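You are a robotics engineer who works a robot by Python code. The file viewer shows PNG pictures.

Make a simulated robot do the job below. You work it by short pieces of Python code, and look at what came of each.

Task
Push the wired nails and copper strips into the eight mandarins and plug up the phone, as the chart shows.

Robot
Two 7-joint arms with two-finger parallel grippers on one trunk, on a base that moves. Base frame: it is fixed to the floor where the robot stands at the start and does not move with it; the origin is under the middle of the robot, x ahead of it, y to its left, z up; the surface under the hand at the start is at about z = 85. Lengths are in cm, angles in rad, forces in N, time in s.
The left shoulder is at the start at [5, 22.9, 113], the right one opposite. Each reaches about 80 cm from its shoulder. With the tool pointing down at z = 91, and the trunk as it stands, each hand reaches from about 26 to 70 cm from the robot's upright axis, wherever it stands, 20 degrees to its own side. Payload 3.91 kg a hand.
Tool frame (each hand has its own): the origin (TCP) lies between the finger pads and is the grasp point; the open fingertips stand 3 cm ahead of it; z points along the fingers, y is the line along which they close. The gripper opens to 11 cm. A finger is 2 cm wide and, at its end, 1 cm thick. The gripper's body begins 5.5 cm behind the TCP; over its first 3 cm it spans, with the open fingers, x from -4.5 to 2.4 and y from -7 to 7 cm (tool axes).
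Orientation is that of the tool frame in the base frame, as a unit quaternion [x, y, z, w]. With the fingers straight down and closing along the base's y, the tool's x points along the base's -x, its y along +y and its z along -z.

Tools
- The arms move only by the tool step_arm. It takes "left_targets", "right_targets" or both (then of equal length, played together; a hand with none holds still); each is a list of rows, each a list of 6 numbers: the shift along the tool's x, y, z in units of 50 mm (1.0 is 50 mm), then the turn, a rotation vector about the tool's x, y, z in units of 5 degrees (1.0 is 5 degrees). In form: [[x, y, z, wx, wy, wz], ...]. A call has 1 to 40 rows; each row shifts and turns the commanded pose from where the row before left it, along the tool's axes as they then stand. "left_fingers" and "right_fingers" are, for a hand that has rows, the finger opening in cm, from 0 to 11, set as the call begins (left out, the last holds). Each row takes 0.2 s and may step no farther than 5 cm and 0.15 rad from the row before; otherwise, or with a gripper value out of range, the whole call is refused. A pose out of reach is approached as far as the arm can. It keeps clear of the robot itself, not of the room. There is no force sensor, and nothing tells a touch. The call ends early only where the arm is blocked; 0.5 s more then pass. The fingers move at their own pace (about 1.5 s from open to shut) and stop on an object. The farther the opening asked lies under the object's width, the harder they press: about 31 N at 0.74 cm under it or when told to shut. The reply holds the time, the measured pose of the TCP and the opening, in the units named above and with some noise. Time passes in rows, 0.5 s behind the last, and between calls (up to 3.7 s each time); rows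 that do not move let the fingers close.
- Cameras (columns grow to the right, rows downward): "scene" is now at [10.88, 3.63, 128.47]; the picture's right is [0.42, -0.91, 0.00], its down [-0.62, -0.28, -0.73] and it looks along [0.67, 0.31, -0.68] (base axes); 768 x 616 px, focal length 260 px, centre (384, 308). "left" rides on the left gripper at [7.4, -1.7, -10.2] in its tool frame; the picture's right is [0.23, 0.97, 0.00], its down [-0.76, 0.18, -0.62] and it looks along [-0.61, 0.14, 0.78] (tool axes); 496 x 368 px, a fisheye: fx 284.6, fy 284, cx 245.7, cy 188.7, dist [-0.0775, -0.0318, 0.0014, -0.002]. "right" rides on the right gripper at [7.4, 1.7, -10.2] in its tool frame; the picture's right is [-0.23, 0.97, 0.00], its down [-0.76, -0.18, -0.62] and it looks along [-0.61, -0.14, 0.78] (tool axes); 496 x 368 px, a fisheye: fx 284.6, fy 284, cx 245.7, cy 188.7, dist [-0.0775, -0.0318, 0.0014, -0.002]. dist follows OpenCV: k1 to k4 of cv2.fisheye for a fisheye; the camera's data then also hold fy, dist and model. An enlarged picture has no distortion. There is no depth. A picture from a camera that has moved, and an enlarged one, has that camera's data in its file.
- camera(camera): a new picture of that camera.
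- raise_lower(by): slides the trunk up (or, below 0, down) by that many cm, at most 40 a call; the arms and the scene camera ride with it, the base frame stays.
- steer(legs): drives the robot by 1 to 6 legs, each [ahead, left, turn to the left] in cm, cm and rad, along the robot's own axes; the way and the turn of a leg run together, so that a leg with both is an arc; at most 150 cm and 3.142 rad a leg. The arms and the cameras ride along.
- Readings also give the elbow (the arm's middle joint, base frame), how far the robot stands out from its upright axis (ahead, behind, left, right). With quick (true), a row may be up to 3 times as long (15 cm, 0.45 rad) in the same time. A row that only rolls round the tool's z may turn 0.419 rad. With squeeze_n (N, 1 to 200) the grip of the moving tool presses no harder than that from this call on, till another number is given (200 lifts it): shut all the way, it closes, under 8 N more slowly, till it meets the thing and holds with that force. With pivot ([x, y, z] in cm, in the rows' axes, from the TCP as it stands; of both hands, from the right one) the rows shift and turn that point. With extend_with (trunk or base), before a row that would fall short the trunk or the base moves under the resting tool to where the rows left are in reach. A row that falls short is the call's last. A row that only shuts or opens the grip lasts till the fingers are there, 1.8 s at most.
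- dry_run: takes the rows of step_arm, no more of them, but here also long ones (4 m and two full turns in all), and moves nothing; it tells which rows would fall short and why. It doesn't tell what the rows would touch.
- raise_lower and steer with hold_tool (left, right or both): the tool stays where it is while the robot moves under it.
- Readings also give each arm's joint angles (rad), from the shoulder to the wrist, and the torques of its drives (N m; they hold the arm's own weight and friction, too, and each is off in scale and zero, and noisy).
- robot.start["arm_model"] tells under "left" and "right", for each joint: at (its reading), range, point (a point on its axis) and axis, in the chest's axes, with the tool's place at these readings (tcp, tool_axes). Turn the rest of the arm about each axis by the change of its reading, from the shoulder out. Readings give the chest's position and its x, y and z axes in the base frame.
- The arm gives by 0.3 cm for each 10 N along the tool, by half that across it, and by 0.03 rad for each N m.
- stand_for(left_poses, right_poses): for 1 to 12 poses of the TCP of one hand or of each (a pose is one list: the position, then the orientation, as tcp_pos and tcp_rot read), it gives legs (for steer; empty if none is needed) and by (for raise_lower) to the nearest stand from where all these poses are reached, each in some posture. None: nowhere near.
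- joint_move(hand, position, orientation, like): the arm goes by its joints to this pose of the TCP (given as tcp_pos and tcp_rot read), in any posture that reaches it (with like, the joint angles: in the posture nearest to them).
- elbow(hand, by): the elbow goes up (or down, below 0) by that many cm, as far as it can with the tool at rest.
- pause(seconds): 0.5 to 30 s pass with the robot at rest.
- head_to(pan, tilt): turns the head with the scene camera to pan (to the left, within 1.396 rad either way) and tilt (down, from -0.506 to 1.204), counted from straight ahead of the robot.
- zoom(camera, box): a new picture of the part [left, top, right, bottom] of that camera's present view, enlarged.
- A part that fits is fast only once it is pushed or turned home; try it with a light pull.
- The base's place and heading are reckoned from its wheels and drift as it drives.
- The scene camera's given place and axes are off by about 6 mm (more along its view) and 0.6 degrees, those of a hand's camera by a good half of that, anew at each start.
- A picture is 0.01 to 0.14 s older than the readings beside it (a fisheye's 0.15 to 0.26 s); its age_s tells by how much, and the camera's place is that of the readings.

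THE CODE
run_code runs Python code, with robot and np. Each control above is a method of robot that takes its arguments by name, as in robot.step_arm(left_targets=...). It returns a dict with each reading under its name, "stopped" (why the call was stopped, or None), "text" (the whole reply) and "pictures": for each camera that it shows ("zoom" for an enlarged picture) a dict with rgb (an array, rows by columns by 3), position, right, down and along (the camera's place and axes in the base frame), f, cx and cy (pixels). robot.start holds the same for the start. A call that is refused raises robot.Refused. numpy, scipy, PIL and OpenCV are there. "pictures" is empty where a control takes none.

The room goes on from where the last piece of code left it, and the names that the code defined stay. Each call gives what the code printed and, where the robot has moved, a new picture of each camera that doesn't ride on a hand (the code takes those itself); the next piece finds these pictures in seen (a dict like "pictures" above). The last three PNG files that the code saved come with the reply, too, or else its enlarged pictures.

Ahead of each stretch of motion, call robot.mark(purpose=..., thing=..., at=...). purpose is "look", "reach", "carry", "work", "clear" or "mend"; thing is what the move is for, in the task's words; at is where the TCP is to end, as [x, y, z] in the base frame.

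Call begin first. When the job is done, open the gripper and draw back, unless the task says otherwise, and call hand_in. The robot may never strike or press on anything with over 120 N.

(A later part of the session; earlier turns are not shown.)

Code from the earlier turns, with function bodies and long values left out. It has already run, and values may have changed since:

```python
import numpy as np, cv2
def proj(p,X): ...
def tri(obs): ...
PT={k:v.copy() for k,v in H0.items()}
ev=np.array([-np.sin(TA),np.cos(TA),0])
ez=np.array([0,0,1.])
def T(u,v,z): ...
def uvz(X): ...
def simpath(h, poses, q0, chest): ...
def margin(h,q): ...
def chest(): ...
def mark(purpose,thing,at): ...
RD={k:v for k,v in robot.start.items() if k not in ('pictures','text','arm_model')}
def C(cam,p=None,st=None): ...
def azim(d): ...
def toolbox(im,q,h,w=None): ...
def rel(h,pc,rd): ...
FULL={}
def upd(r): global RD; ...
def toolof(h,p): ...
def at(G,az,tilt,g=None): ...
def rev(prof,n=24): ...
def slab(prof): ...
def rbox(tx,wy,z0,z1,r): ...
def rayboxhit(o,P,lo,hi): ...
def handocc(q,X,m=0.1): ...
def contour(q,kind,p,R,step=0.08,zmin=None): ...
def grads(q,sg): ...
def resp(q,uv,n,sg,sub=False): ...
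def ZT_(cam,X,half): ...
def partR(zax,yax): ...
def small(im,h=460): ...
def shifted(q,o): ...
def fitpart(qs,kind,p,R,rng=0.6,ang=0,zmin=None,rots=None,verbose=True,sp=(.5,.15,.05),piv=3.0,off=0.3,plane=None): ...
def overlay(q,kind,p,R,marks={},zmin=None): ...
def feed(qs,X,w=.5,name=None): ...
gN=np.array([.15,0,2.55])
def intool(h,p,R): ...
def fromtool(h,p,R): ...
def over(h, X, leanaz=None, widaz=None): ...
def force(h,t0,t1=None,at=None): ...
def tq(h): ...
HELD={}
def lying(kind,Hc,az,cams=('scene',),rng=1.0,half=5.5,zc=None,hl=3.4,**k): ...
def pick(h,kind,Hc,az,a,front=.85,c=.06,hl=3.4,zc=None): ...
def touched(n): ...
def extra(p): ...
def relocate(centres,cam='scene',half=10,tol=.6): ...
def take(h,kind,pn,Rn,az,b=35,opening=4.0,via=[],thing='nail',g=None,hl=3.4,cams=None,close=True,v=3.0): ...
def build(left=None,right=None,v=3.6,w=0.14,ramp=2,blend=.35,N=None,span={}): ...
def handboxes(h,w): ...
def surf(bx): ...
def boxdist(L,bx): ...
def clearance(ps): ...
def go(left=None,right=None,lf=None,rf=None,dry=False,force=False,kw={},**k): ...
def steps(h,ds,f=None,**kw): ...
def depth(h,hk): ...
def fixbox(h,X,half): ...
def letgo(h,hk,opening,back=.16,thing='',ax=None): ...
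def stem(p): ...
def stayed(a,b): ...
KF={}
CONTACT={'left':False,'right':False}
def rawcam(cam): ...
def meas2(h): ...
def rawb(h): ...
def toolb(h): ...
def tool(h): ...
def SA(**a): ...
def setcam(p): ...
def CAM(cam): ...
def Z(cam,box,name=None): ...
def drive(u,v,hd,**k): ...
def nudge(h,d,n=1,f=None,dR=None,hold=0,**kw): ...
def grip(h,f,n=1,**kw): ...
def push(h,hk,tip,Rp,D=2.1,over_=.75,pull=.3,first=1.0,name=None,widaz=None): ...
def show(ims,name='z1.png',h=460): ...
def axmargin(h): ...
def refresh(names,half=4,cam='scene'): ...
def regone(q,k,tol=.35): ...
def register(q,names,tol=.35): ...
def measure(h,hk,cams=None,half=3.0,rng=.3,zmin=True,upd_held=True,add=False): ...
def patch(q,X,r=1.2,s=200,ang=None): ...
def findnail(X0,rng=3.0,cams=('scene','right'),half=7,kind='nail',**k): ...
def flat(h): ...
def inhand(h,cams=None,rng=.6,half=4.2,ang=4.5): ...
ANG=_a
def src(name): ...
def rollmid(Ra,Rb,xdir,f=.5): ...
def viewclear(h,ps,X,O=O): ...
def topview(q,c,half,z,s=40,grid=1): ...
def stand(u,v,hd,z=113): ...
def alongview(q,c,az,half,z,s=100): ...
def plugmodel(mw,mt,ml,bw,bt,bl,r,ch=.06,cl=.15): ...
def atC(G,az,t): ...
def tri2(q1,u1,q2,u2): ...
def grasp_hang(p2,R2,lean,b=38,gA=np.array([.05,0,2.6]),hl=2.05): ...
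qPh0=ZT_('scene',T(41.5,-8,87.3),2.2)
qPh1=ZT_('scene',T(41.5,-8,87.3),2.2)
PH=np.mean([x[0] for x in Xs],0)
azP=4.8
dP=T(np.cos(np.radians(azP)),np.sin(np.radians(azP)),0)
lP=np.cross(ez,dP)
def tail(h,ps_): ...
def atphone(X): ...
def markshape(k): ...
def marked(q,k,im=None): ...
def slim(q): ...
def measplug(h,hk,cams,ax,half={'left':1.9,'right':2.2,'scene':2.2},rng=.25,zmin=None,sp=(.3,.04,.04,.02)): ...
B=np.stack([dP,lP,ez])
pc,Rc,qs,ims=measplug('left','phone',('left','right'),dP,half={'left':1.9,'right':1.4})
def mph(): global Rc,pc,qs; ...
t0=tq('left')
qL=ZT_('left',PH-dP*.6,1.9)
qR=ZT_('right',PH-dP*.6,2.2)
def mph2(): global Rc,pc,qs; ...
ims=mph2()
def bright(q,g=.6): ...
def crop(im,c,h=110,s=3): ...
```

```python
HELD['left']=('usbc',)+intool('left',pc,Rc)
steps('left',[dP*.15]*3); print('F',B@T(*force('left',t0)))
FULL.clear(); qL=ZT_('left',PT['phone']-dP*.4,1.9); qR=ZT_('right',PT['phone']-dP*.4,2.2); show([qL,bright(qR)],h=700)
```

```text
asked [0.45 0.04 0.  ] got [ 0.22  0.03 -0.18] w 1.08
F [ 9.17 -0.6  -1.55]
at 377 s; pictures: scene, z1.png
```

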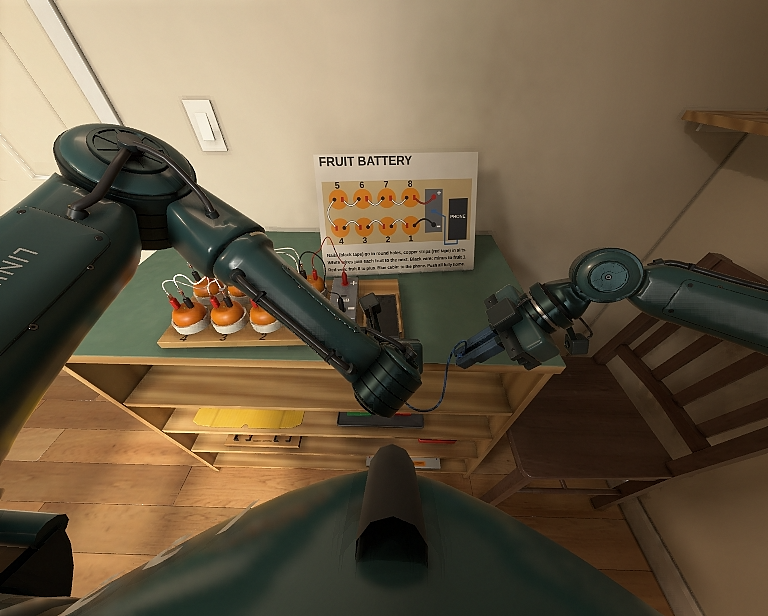

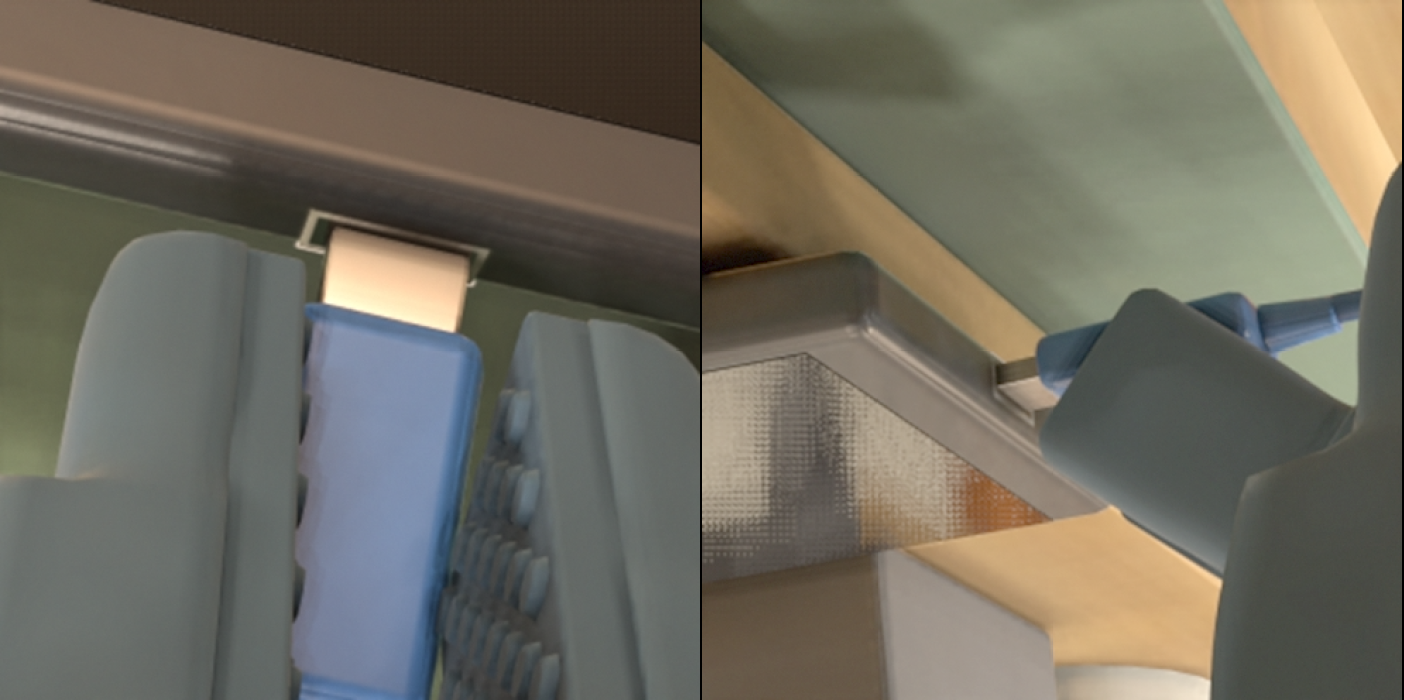

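```python
if 'contour0' not in globals(): contour0=contour
CLIP=[None]
def contour(q,kind,p,R,step=0.08,zmin=None):
    L,n,s=contour0(q,kind,p,R,step,zmin)
    if CLIP[0] is not None:
        k=((L@R.T+p)-CLIP[0][0])@CLIP[0][1]<-.04; L,n=L[k],n[k]
    return L,n,s
CLIP[0]=(PT['phone'],dP); ims=mph2(); CLIP[0]=None
P,Rt=tool('left'); print('hand tilt',np.degrees(np.arccos(-Rt[2,2])))
show(ims,'a.png',h=600); show([crop(bright(q),proj(q,PT['phone']-dP*.5),h) for q,h in zip(qs,(130,110))],'b.png',h=660)
```

```text
usbc tip [40.94 -7.96 87.41] axis [-1.   -0.07 -0.03] wid az 94.2 inl [(81, 0.8), (55, 0.2)] offs [0.0, 0.0]
[('left', 0.48, [0.19, -0.33]), ('right', 0.42, [-0.34, 0.11])] slip [ 0.11  0.05 -0.2 ] 0.2
tip-port (along,left,up) [ 0.15 -0.03  0.04] axis [-0.5  1.6] roll -1.5 F [ 9.17 -0.6  -1.55]
hand tilt 48.697489730231354
at 377 s; pictures: a.png, b.png
```

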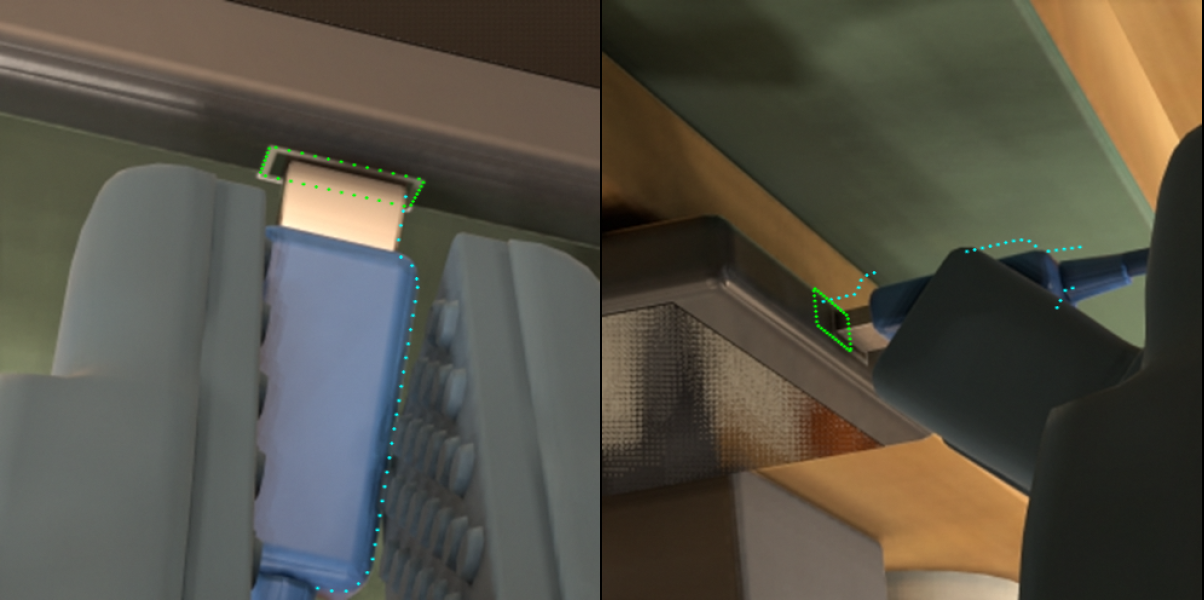

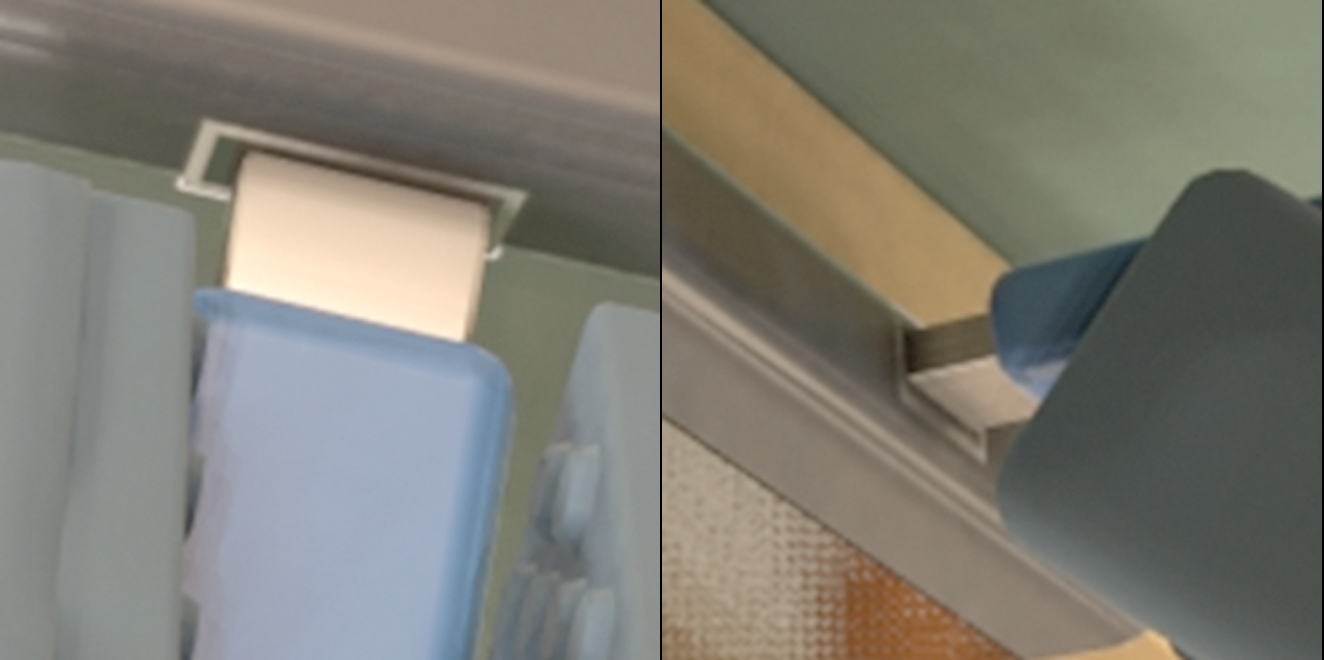

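```python
steps('left',[dP*.15+ez*.03]*4); print('F',B@T(*force('left',t0)))
FULL.clear(); qL=ZT_('left',PT['phone']-dP*.4,1.9); qR=ZT_('right',PT['phone']-dP*.4,2.2); show([qL,bright(qR)],h=700)
```

```text
asked [0.6  0.05 0.12] got [ 0.37 -0.03  0.25] w 1.08
F [11.54 -0.71 -0.11]
at 378 s; pictures: scene, z1.png
```

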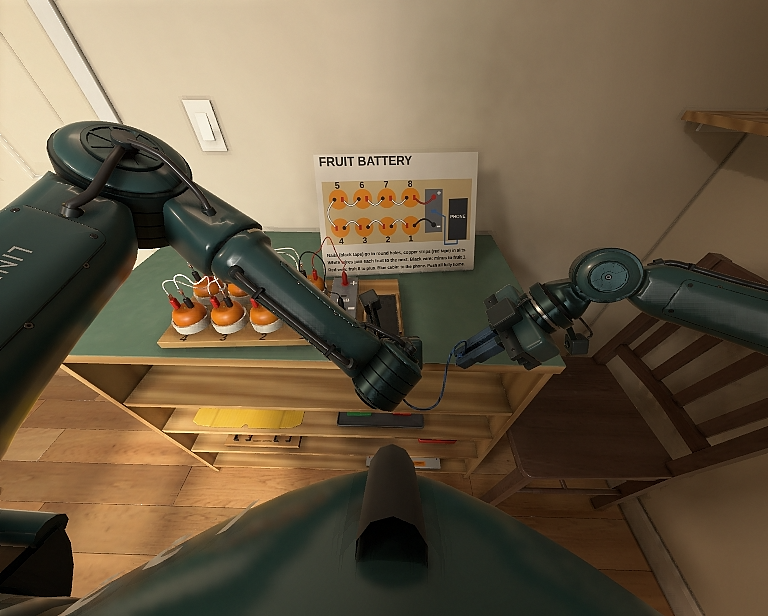

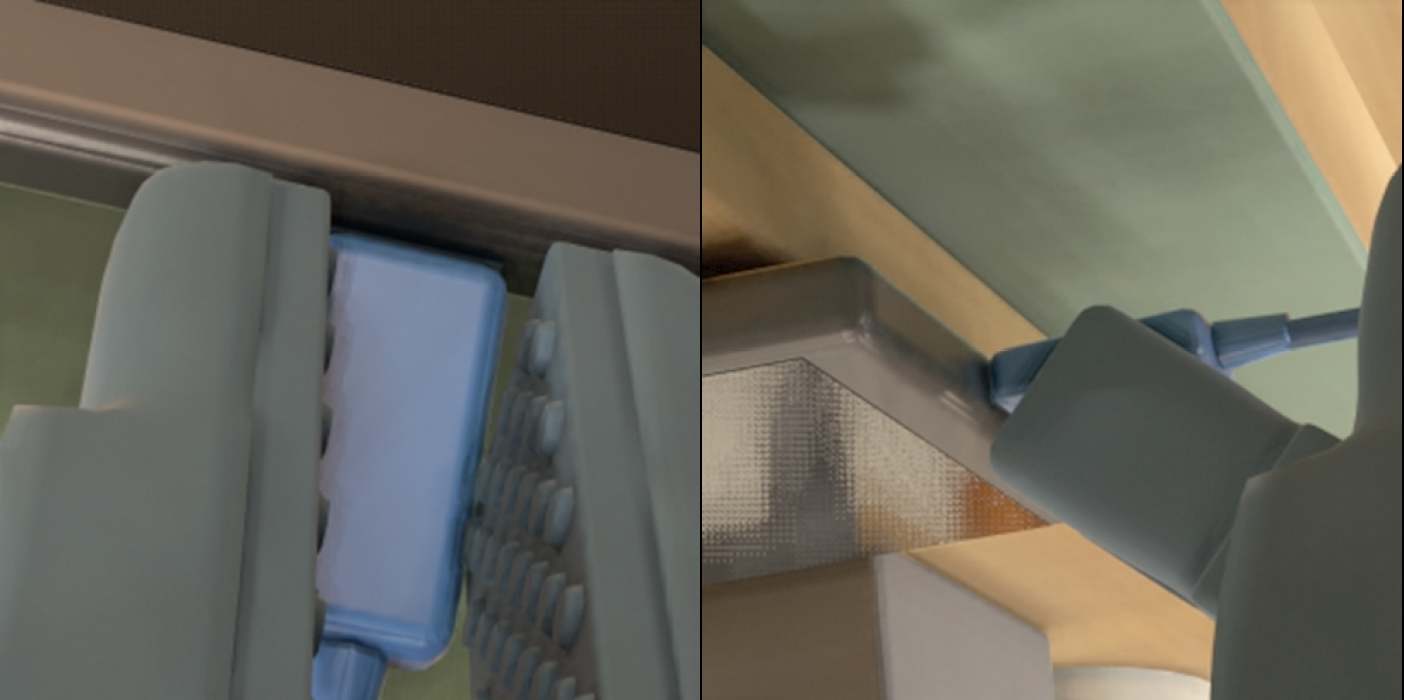

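```python
bxL=fixbox('left',PT['phone']-dP*.4,2.2); bxR=fixbox('right',PT['phone']-dP*.4,2.5)
steps('left',[dP*.17]*2); print('F',B@T(*force('left',t0)))
a1=Z('left',bxL); a2=Z('right',bxR)
steps('left',[-dP*.48-ez*.04]*3); print('F',B@T(*force('left',t0)))
b1=Z('left',bxL); b2=Z('right',bxR)
show([a1,b1],'a.png',h=600); show([bright(a2),bright(b2)],'b.png',h=600)
```

```text
asked [0.34 0.03 0.  ] got [ 0.3   0.05 -0.  ] w 1.08
F [13.45 -0.15 -1.07]
  asked [-1.43 -0.12 -0.12] got [-0.81 -0.13 -0.03] w 1.08
F [ 0.15 -0.5  -0.13]
at 380 s; pictures: scene, a.png, b.png
```

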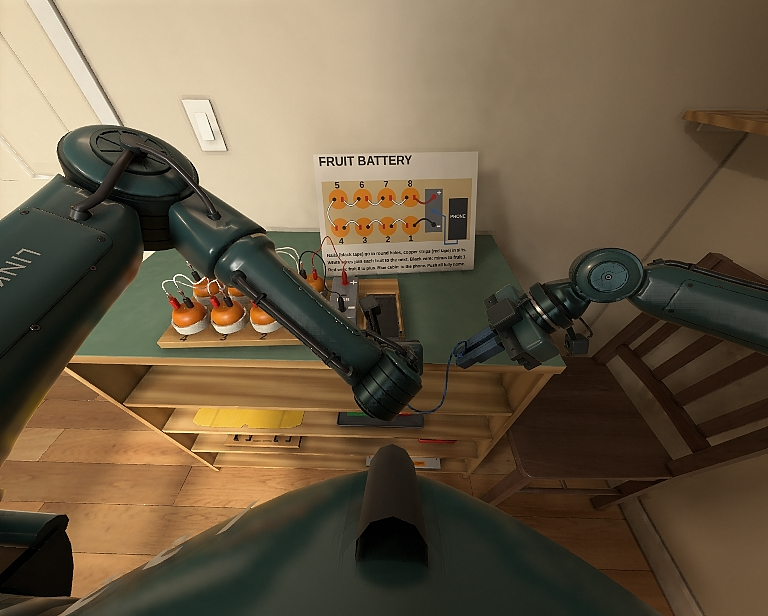

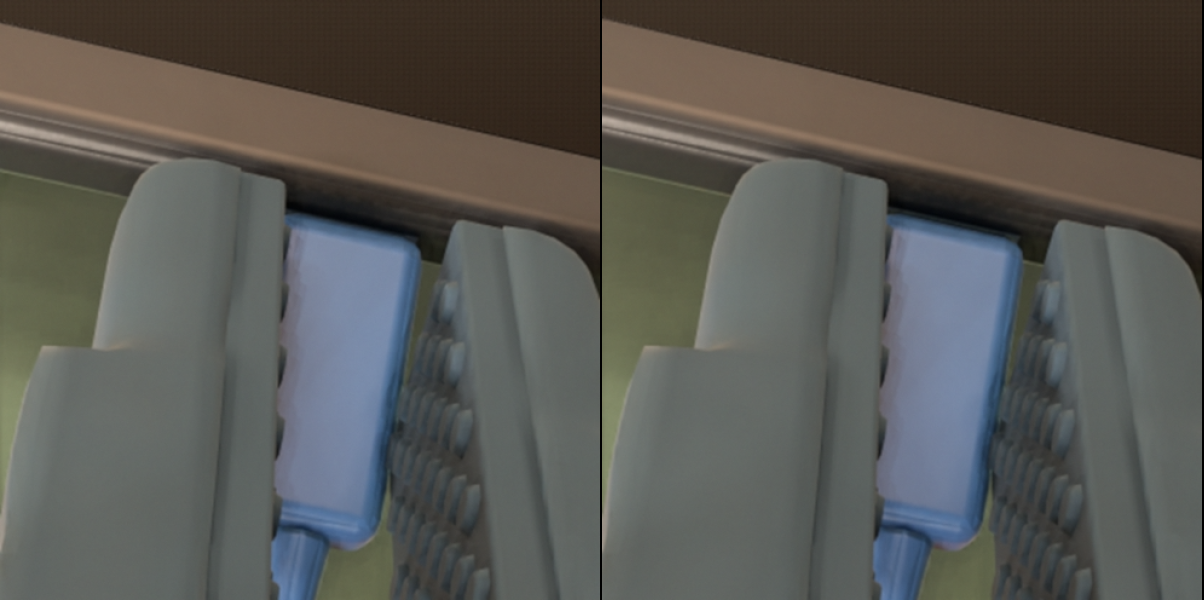

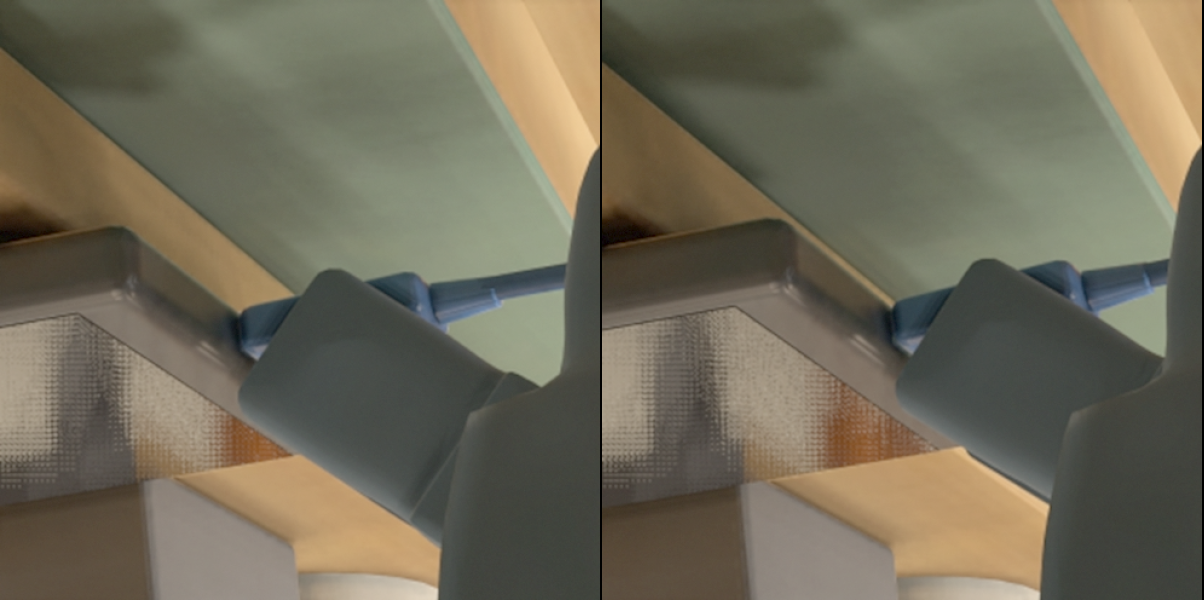

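```python
S=[tri([(qPh0,np.array(a)),(qPh1,np.array(b)-[770,0])])[0] for a,b in (((105,295),(899,290)),((697,280),(1389,282)))]
for s_ in S: print('screen corner',(B@(s_-PH)).round(3))
sS=np.mean([(B@(s_-PH))[0] for s_ in S]); zS=np.mean([s_[2] for s_ in S])
FULL.clear(); q=slim(ZT_('left',PT['phone']-dP*1.2,2.8))
p,R=fromtool('left',*HELD['left'][1:]); CLIP[0]=(p-dP*.75,dP); p,R=fitpart([q],'usbc',p,R,rng=.2,off=.02,sp=(.1,.01,.01,.01),piv=1.8); CLIP[0]=None
im=alongview(q,p,azP,3.2,zS+(p[2]-PH[2])); show([overlay(q,'usbc',p,R),im],h=640); print('screen edge ahead of face',sS)
g=cv2.GaussianBlur(im.astype(np.float32).mean(2),(0,0),1)[:,270:370].mean(1); j=np.argmax(np.diff(g[:330])); print('screen edge ahead of tip',3.2-(j+1)/100,'-> depth',sS-(3.2-(j+1)/100))
```

```text
screen corner [0.85 3.09 0.45]
screen corner [ 0.83 -3.1   0.47]
usbc tip [41.16 -8.17 87.57] axis [-1.   -0.08 -0.05] wid az 94.6 inl [(29, 0.9)] offs [0.0]
screen edge ahead of face 0.8448491176950443
screen edge ahead of tip 0.28000000000000025 -> depth 0.5648491176950441
at 380 s; pictures: z1.png
```

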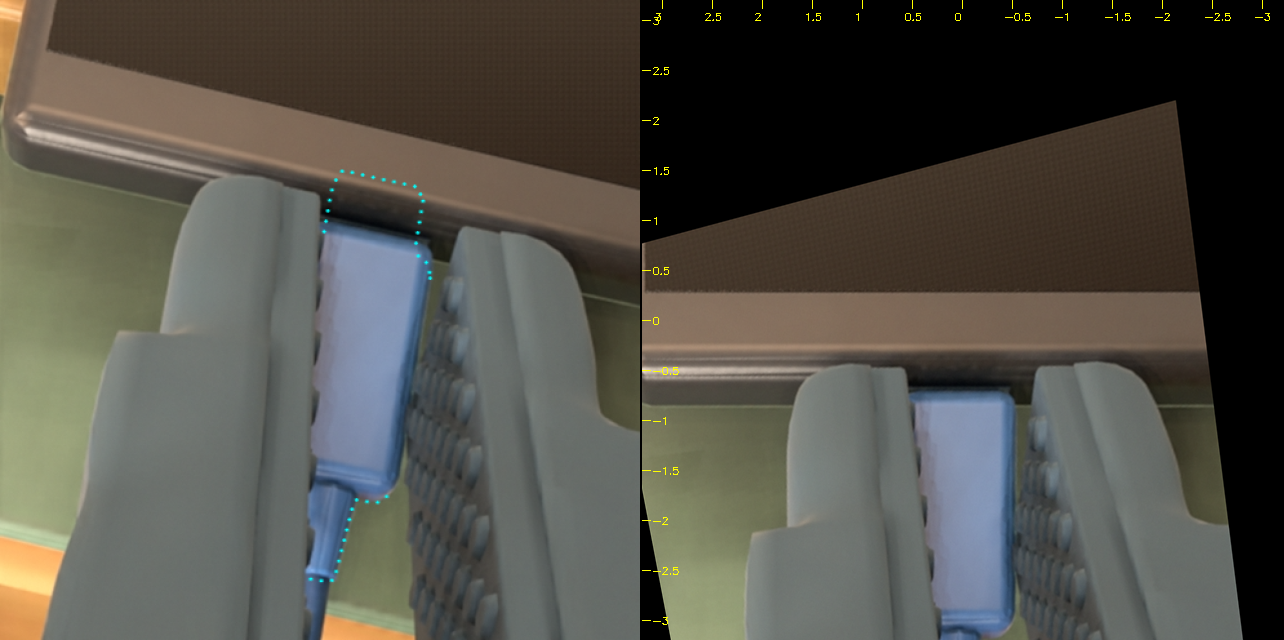

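```python
bxS=fixbox('scene',T(52,-9,87),7); s0=Z('scene',bxS)
steps('left',[dP*.55+ez*.04,dP*.55+ez*.04,dP*.34+ez*.02,dP*.25,dP*.2]); print('F',B@T(*force('left',t0)))
c1=Z('left',bxL); c2=Z('right',bxR); s1=Z('scene',bxS)
def edgepos(im,x0,x1,y0,y1):
    g=cv2.GaussianBlur(im['rgb'].astype(np.float32).mean(2),(0,0),1.2)[y0:y1,x0:x1]; dg=np.abs(np.diff(g,axis=0)); j=dg.argmax(0); return (y0+j.mean()).round(1)
n=a1['rgb'].shape[0]; k=n/600
for nm,im in (('pressed',a1),('pulled',b1),('again',c1)): print(nm,'screen edge',edgepos(im,int(300*k),int(400*k),int(60*k),int(135*k)),'plug rear',edgepos(im,int(335*k),int(355*k),int(535*k),int(570*k)),'px/cm',round(im['f']/14.8))
show([a1,c1],'a.png',h=600); show([bright(a2),bright(c2)],'b.png',h=600); show([s0,s1],'c.png',h=500)
```

```text
asked [1.88 0.16 0.1 ] got [ 1.2   0.05 -0.04] w 1.08
F [14.01  1.09 -0.95]
pressed screen edge 84.1 plug rear 451.9 px/cm 112
pulled screen edge 82.5 plug rear 451.9 px/cm 112
again screen edge 84.7 plug rear 450.1 px/cm 112
at 381 s; pictures: scene, a.png, b.png, c.png
```

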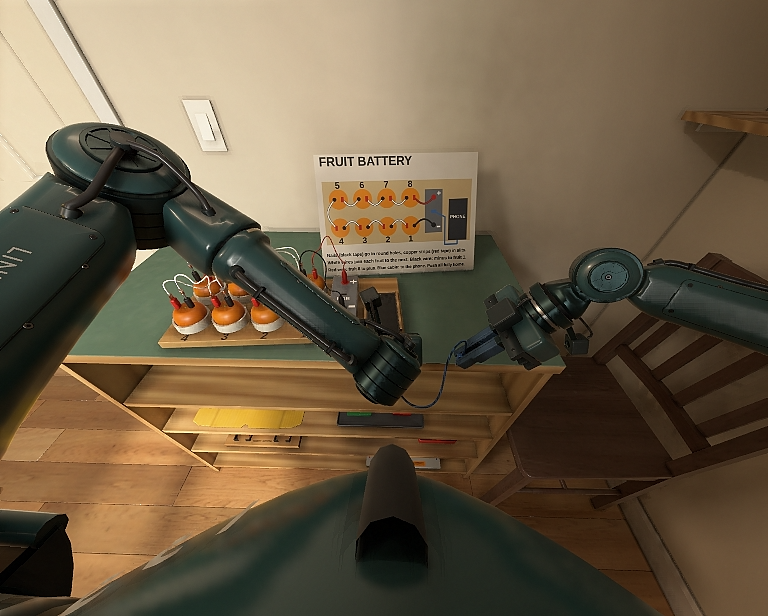

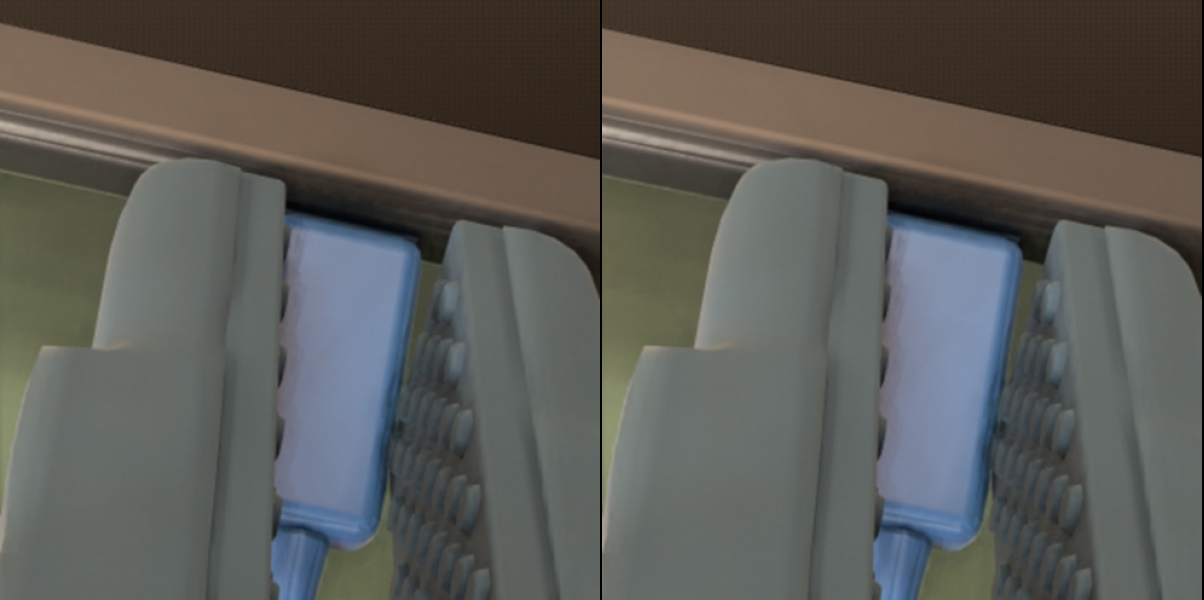

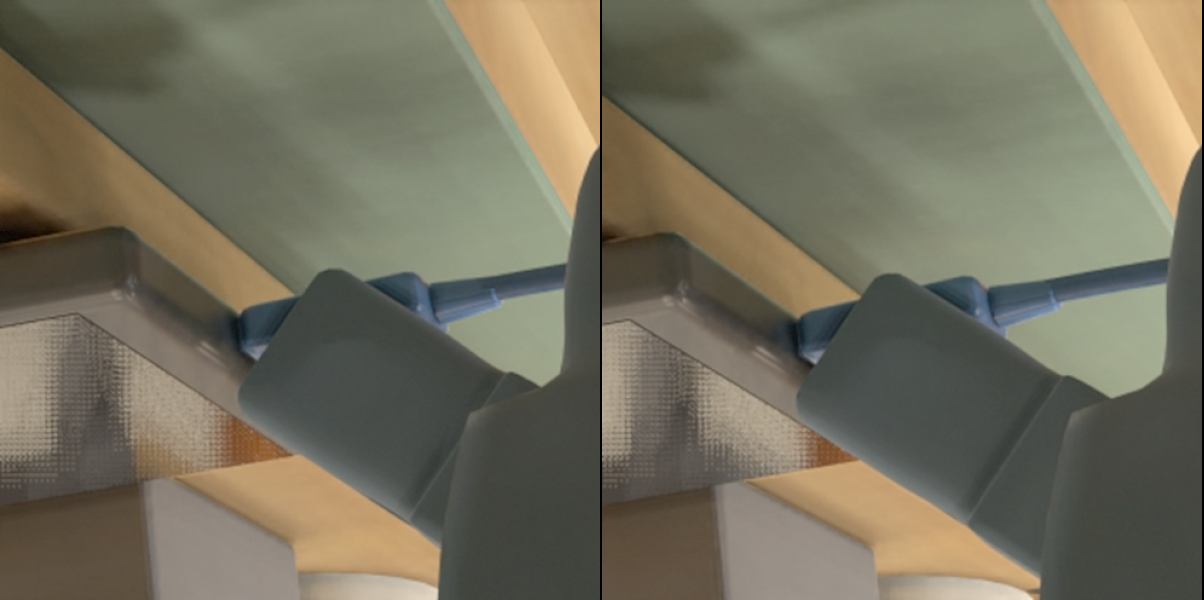

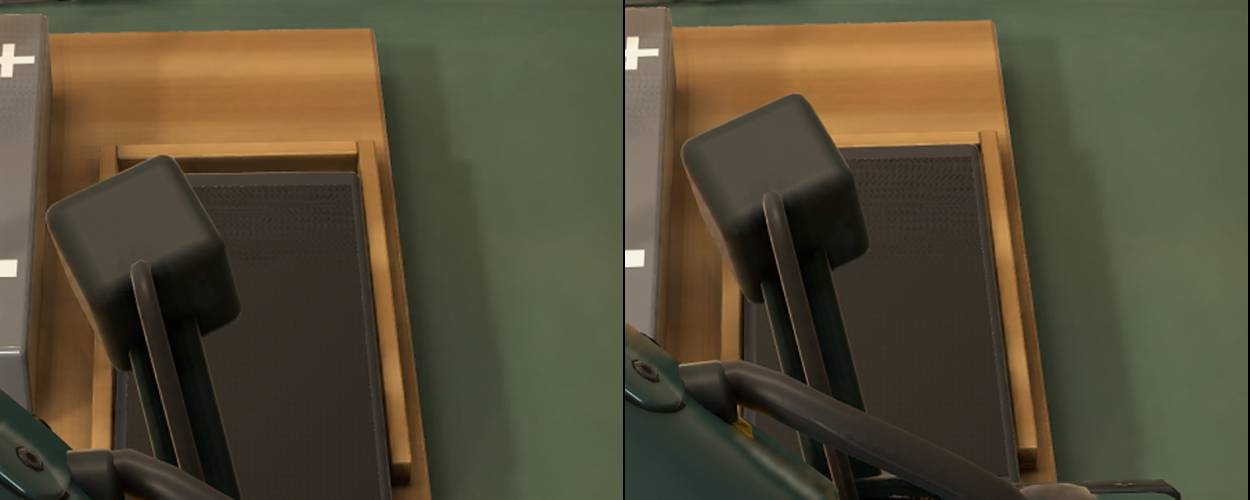

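```python
P,Rt=tool('left'); mark('clear','phone plug',P-Rt[:,2]*6)
steps('left',[-dP*.35]*2); print('F',B@T(*force('left',t0))); grip('left',2.8); CONTACT['left']=False; HELD.pop('left',None); KF.pop('left',None)
Pl,Rl=tool('left'); PT['usb']=PT['usb']+dP*.33
Lw=[(Pl-Rl[:,2]*3+ez*2,Rl),at(T(34,-2,98),0,50,gN),at(T(33,17,104),0,50,gN)]
wzU=94.9+.6
Rw=[over('right',T(45,-10,94),widaz=wzU,leanaz=-85),over('right',PT['usb']+ez*2.6-ev*3,widaz=wzU,leanaz=-85),over('right',PT['usb']+ez*1.0,widaz=wzU,leanaz=-85)]
ps=go(left=Lw,right=Rw,dry=True,span={'left':(0,.75),'right':(.2,1)},v=3)
for h in ps:
    Q,E,PP=simpath(h,ps[h],RD[h+'_joint angles'],chest()); print(h,Q[-1].round(2),min(margin(h,q).min() for q in Q).round(2),E.max(0),uvz(PP[-1][[3,5]]).round(0).tolist())
sc=C(CAM('scene')); print(viewclear('left',ps['left'][-1],PT['usb']+ez*.5,sc['position']))
FULL.clear(); show([ZT_('right',T(36,-10,86),9),ZT_('left',PH,4)])
```

```text
asked [-0.7  -0.06  0.  ] got [-0.    0.16  0.12] w 1.08
F [0.89 0.65 1.22]
left grip 2.77
clear: hands 5.8 @ 0 {'left': (np.float64(3.2), 'table', 0), 'right': (np.float64(1.9), 'plus', 18)} of 19
DRY 19 rows: left hand would fall short: row 6, 7, 8, 9, 10, 11, 12, 13, 14 (row 6: joint 4 at its end (1 is at the shoulder); short by 0.5 cm and 0.0 rad; the last pose is in reach with the trunk moved by -15.0 cm; with extend_with the robot looks for a place from which the rows are in reach)
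left [ 1.37  1.44 -0.99  2.49  1.2  -1.4  -2.1 ] 0.02 [5.64 0.1 ] [[7.0, 43.0, 113.0], [22.0, 19.0, 121.0]]
right [ 1.43  0.07 -1.4   0.94  1.88 -1.17 -0.91] 0.41 [0. 0.] [[32.0, -33.0, 109.0], [53.0, -12.0, 110.0]]
(15.6, 20.3, np.float64(5.04))
at 383 s; pictures: scene, z1.png
```

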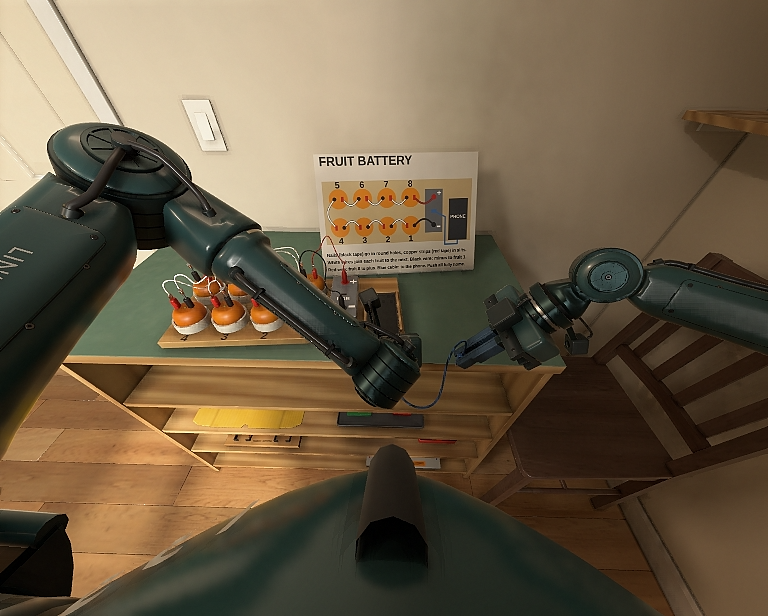

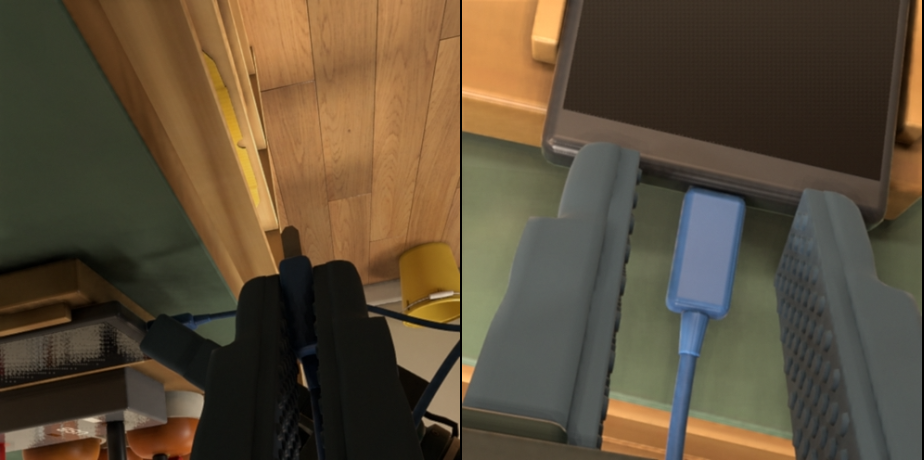

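```python
Lw=[(Pl-Rl[:,2]*2.5+ez*2.5,Rl),at(T(36,-3,99),0,35,gN),at(T(33.5,15,104),-10,15,gN)]
mark('carry','USB plug to the port of the box',Rw[-1][0])
r=go(left=Lw,right=Rw,span={'left':(0,.75),'right':(.2,1)},v=3)
if r is not None:
    FULL.clear(); qs=[ZT_('scene',PT['usb']+ez*.7,2.2),ZT_('right',PT['usb']+ez*.7,2.2)]; show(qs,h=600)
```

```text
clear: hands 5.8 @ 0 {'left': (np.float64(3.2), 'table', 0), 'right': (np.float64(1.9), 'plus', 17)} of 18
left 18 rows; err [-0.02 -0.07 -0.04] 0.39 deg w 2.77 q [ 2.24  1.2  -1.87  2.28  1.76 -1.5  -2.24] elb [ 12.  41. 121.]
right 18 rows; err [-0.01  0.08 -0.15] 0.19 deg w 0.69 q [ 1.44  0.06 -1.44  0.93  1.91 -1.15 -0.92] elb [ 32. -33. 110.]
at 387 s; pictures: scene, z1.png
```

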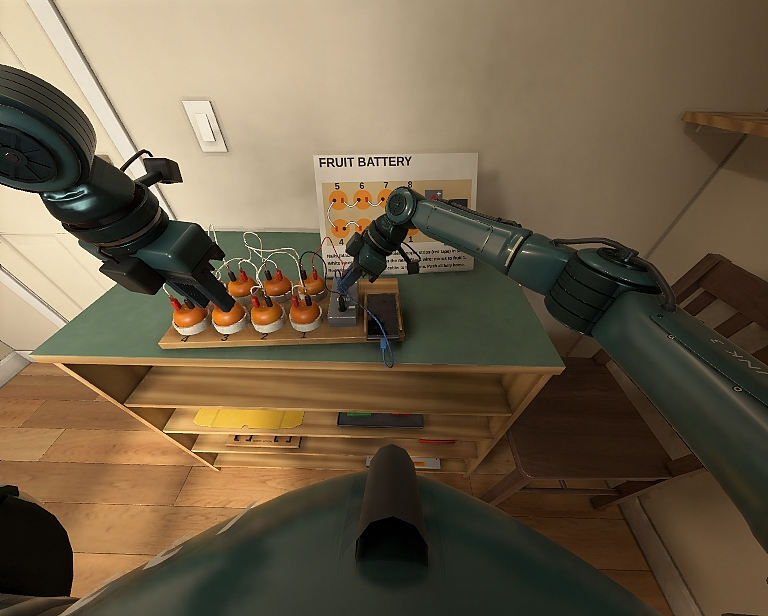

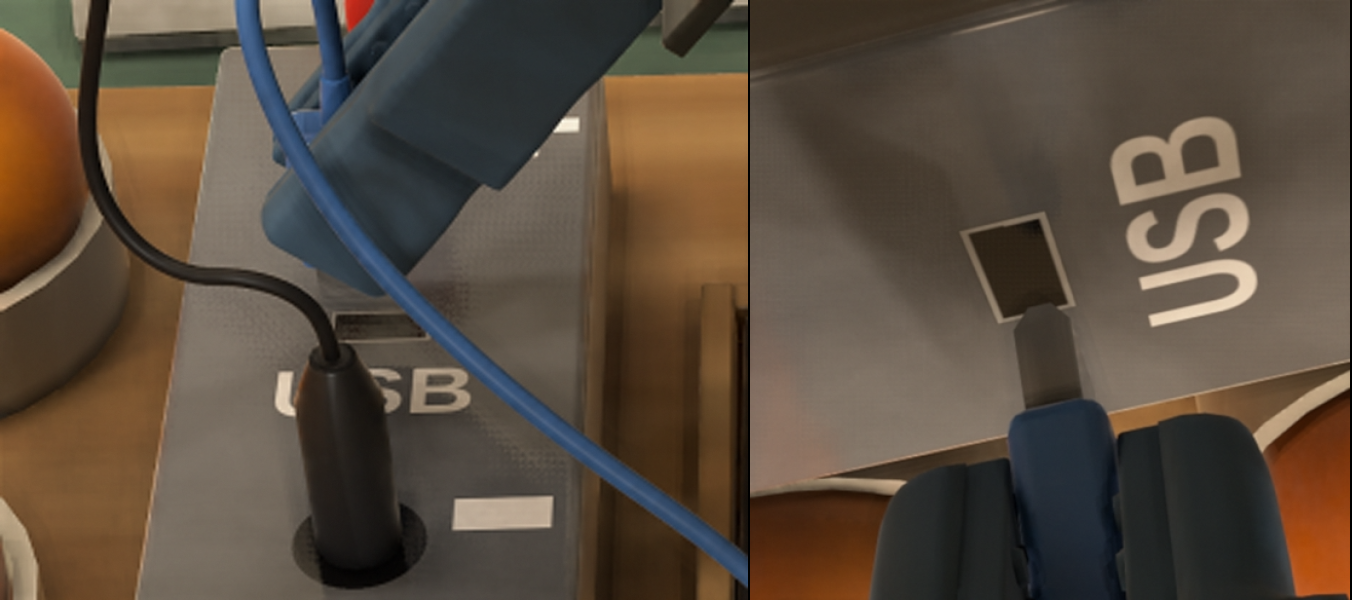

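```python
ANG['usb']=5.4
def musb(rng=.25,cams=('scene','right')):
    global pu,Ru,qs
    FULL.clear(); CLIP[0]=(PT['usb'],-ez); pu,Ru,qs,ims=measplug('right','usb',cams,-ez,half={'right':1.6,'scene':1.6},rng=rng); CLIP[0]=None
    print('tip-port (along,left,up)',(B@(pu-PT['usb'])).round(3),'tilt',np.degrees(B@Ru[:,2]).round(1)[:2],'wid',round(azim(Ru[:,1]),1)); return ims
ims=musb(); show(ims,'a.png',h=600)
def stretch(im): lo,hi=np.percentile(im,[2,98]); return np.clip((im.astype(float)-lo)/(hi-lo)*255,0,255).astype(np.uint8)
q=qs[0]; show([stretch(crop(q['rgb'],proj(q,PT['usb']+ez*1.2),120,3)),crop(ims[0],proj(q,PT['usb']+ez*1.2),120,3)],'b.png',h=720)
```

```text
usba tip [51.52  1.66 90.47] axis [0.01 0.   1.  ] wid az 95.7 inl [(77, 0.56), (119, 0.55)] offs [0.0, 0.0]
[('scene', 0.34, [0.01, -0.15]), ('right', 0.51, [-0.14, 0.22])] slip [0.09 0.15 0.25] 0.8
tip-port (along,left,up) [-0.15  0.15  0.6 ] tilt [0.7 0.1] wid 95.7
at 387 s; pictures: a.png, b.png
```

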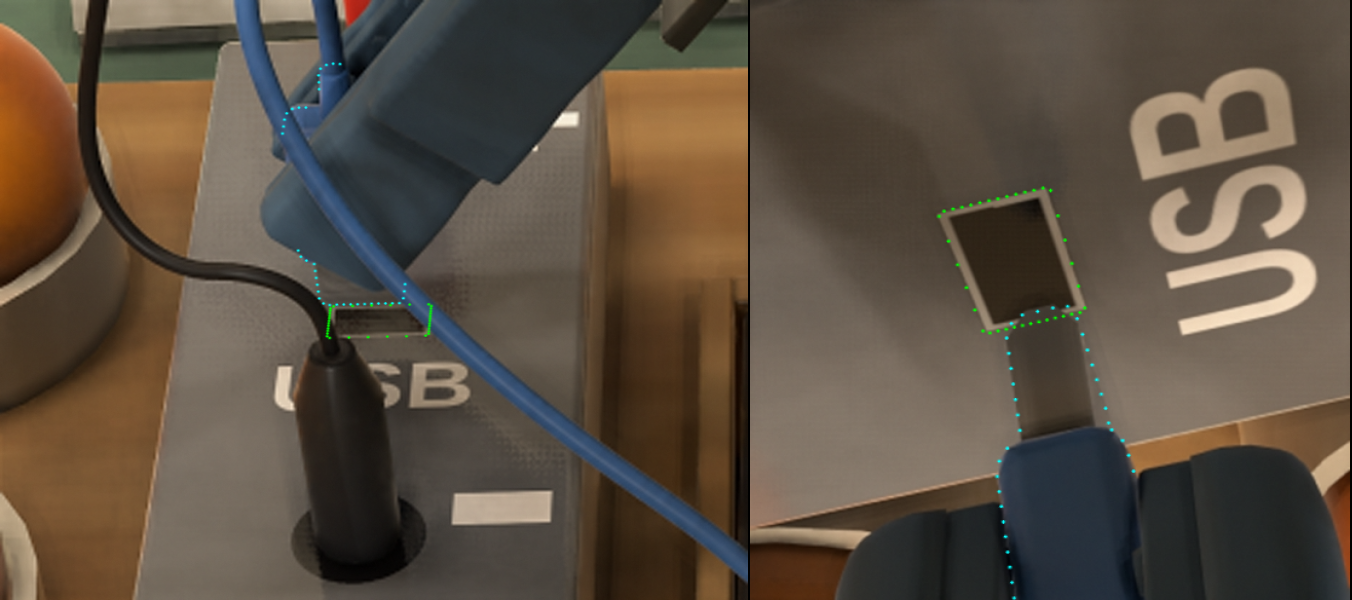

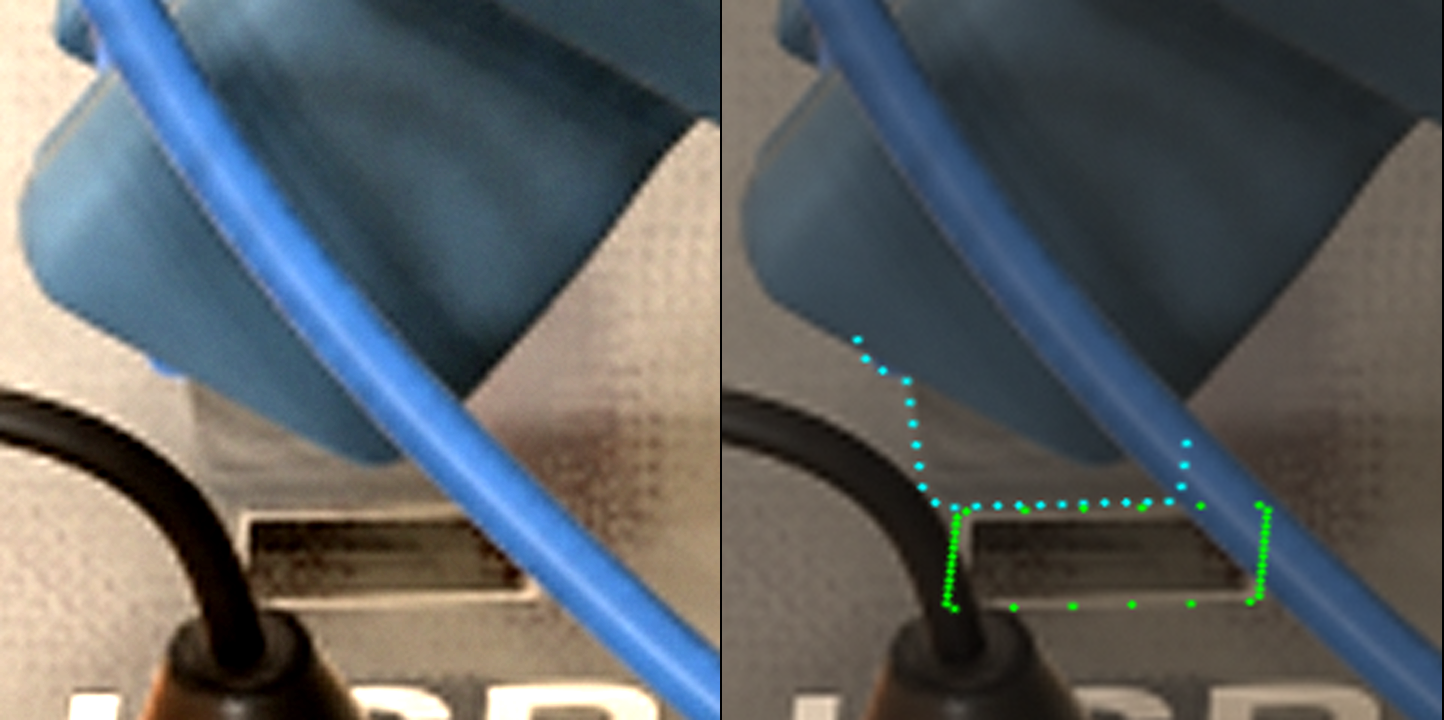

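```python
HELD['right']=('usba',)+intool('right',pu,Ru)
P,Rt=tool('right'); mark('work','push the USB plug into the box',P+PT['usb']-ez*.88-pu); t0=tq('right')
dd=PT['usb']+ez*.2-pu; lat=dd-ez*dd[2]
steps('right',[lat+ez*dd[2]*.4,ez*dd[2]*.6]); print('F',B@T(*force('right',t0)))
def viewusb(ims):
    show([crop(ims[1],proj(qs[1],PT['usb']+ez*.4),120,3),stretch(crop(qs[0]['rgb'],proj(qs[0],PT['usb']+ez*.8),120,3)),crop(ims[0],proj(qs[0],PT['usb']+ez*.8),120,3)],'b.png',h=640)
viewusb(musb())
```

```text
asked [ 0.16 -0.14 -0.4 ] got [ 0.18 -0.16 -0.45] w 0.69
F [-0.13 -0.17  0.31]
usba tip [51.62  1.33 90.17] axis [0.01 0.01 1.  ] wid az 95.6 inl [(65, 0.65), (117, 0.44)] offs [0.0, 0.0]
[('scene', 0.34, [0.02, -0.16]), ('right', 0.5, [-0.25, 0.0])] slip [ 0.03  0.09 -0.21] 0.2
tip-port (along,left,up) [-0.08 -0.18  0.29] tilt [0.8 0.2] wid 95.6
at 388 s; pictures: scene, b.png
```

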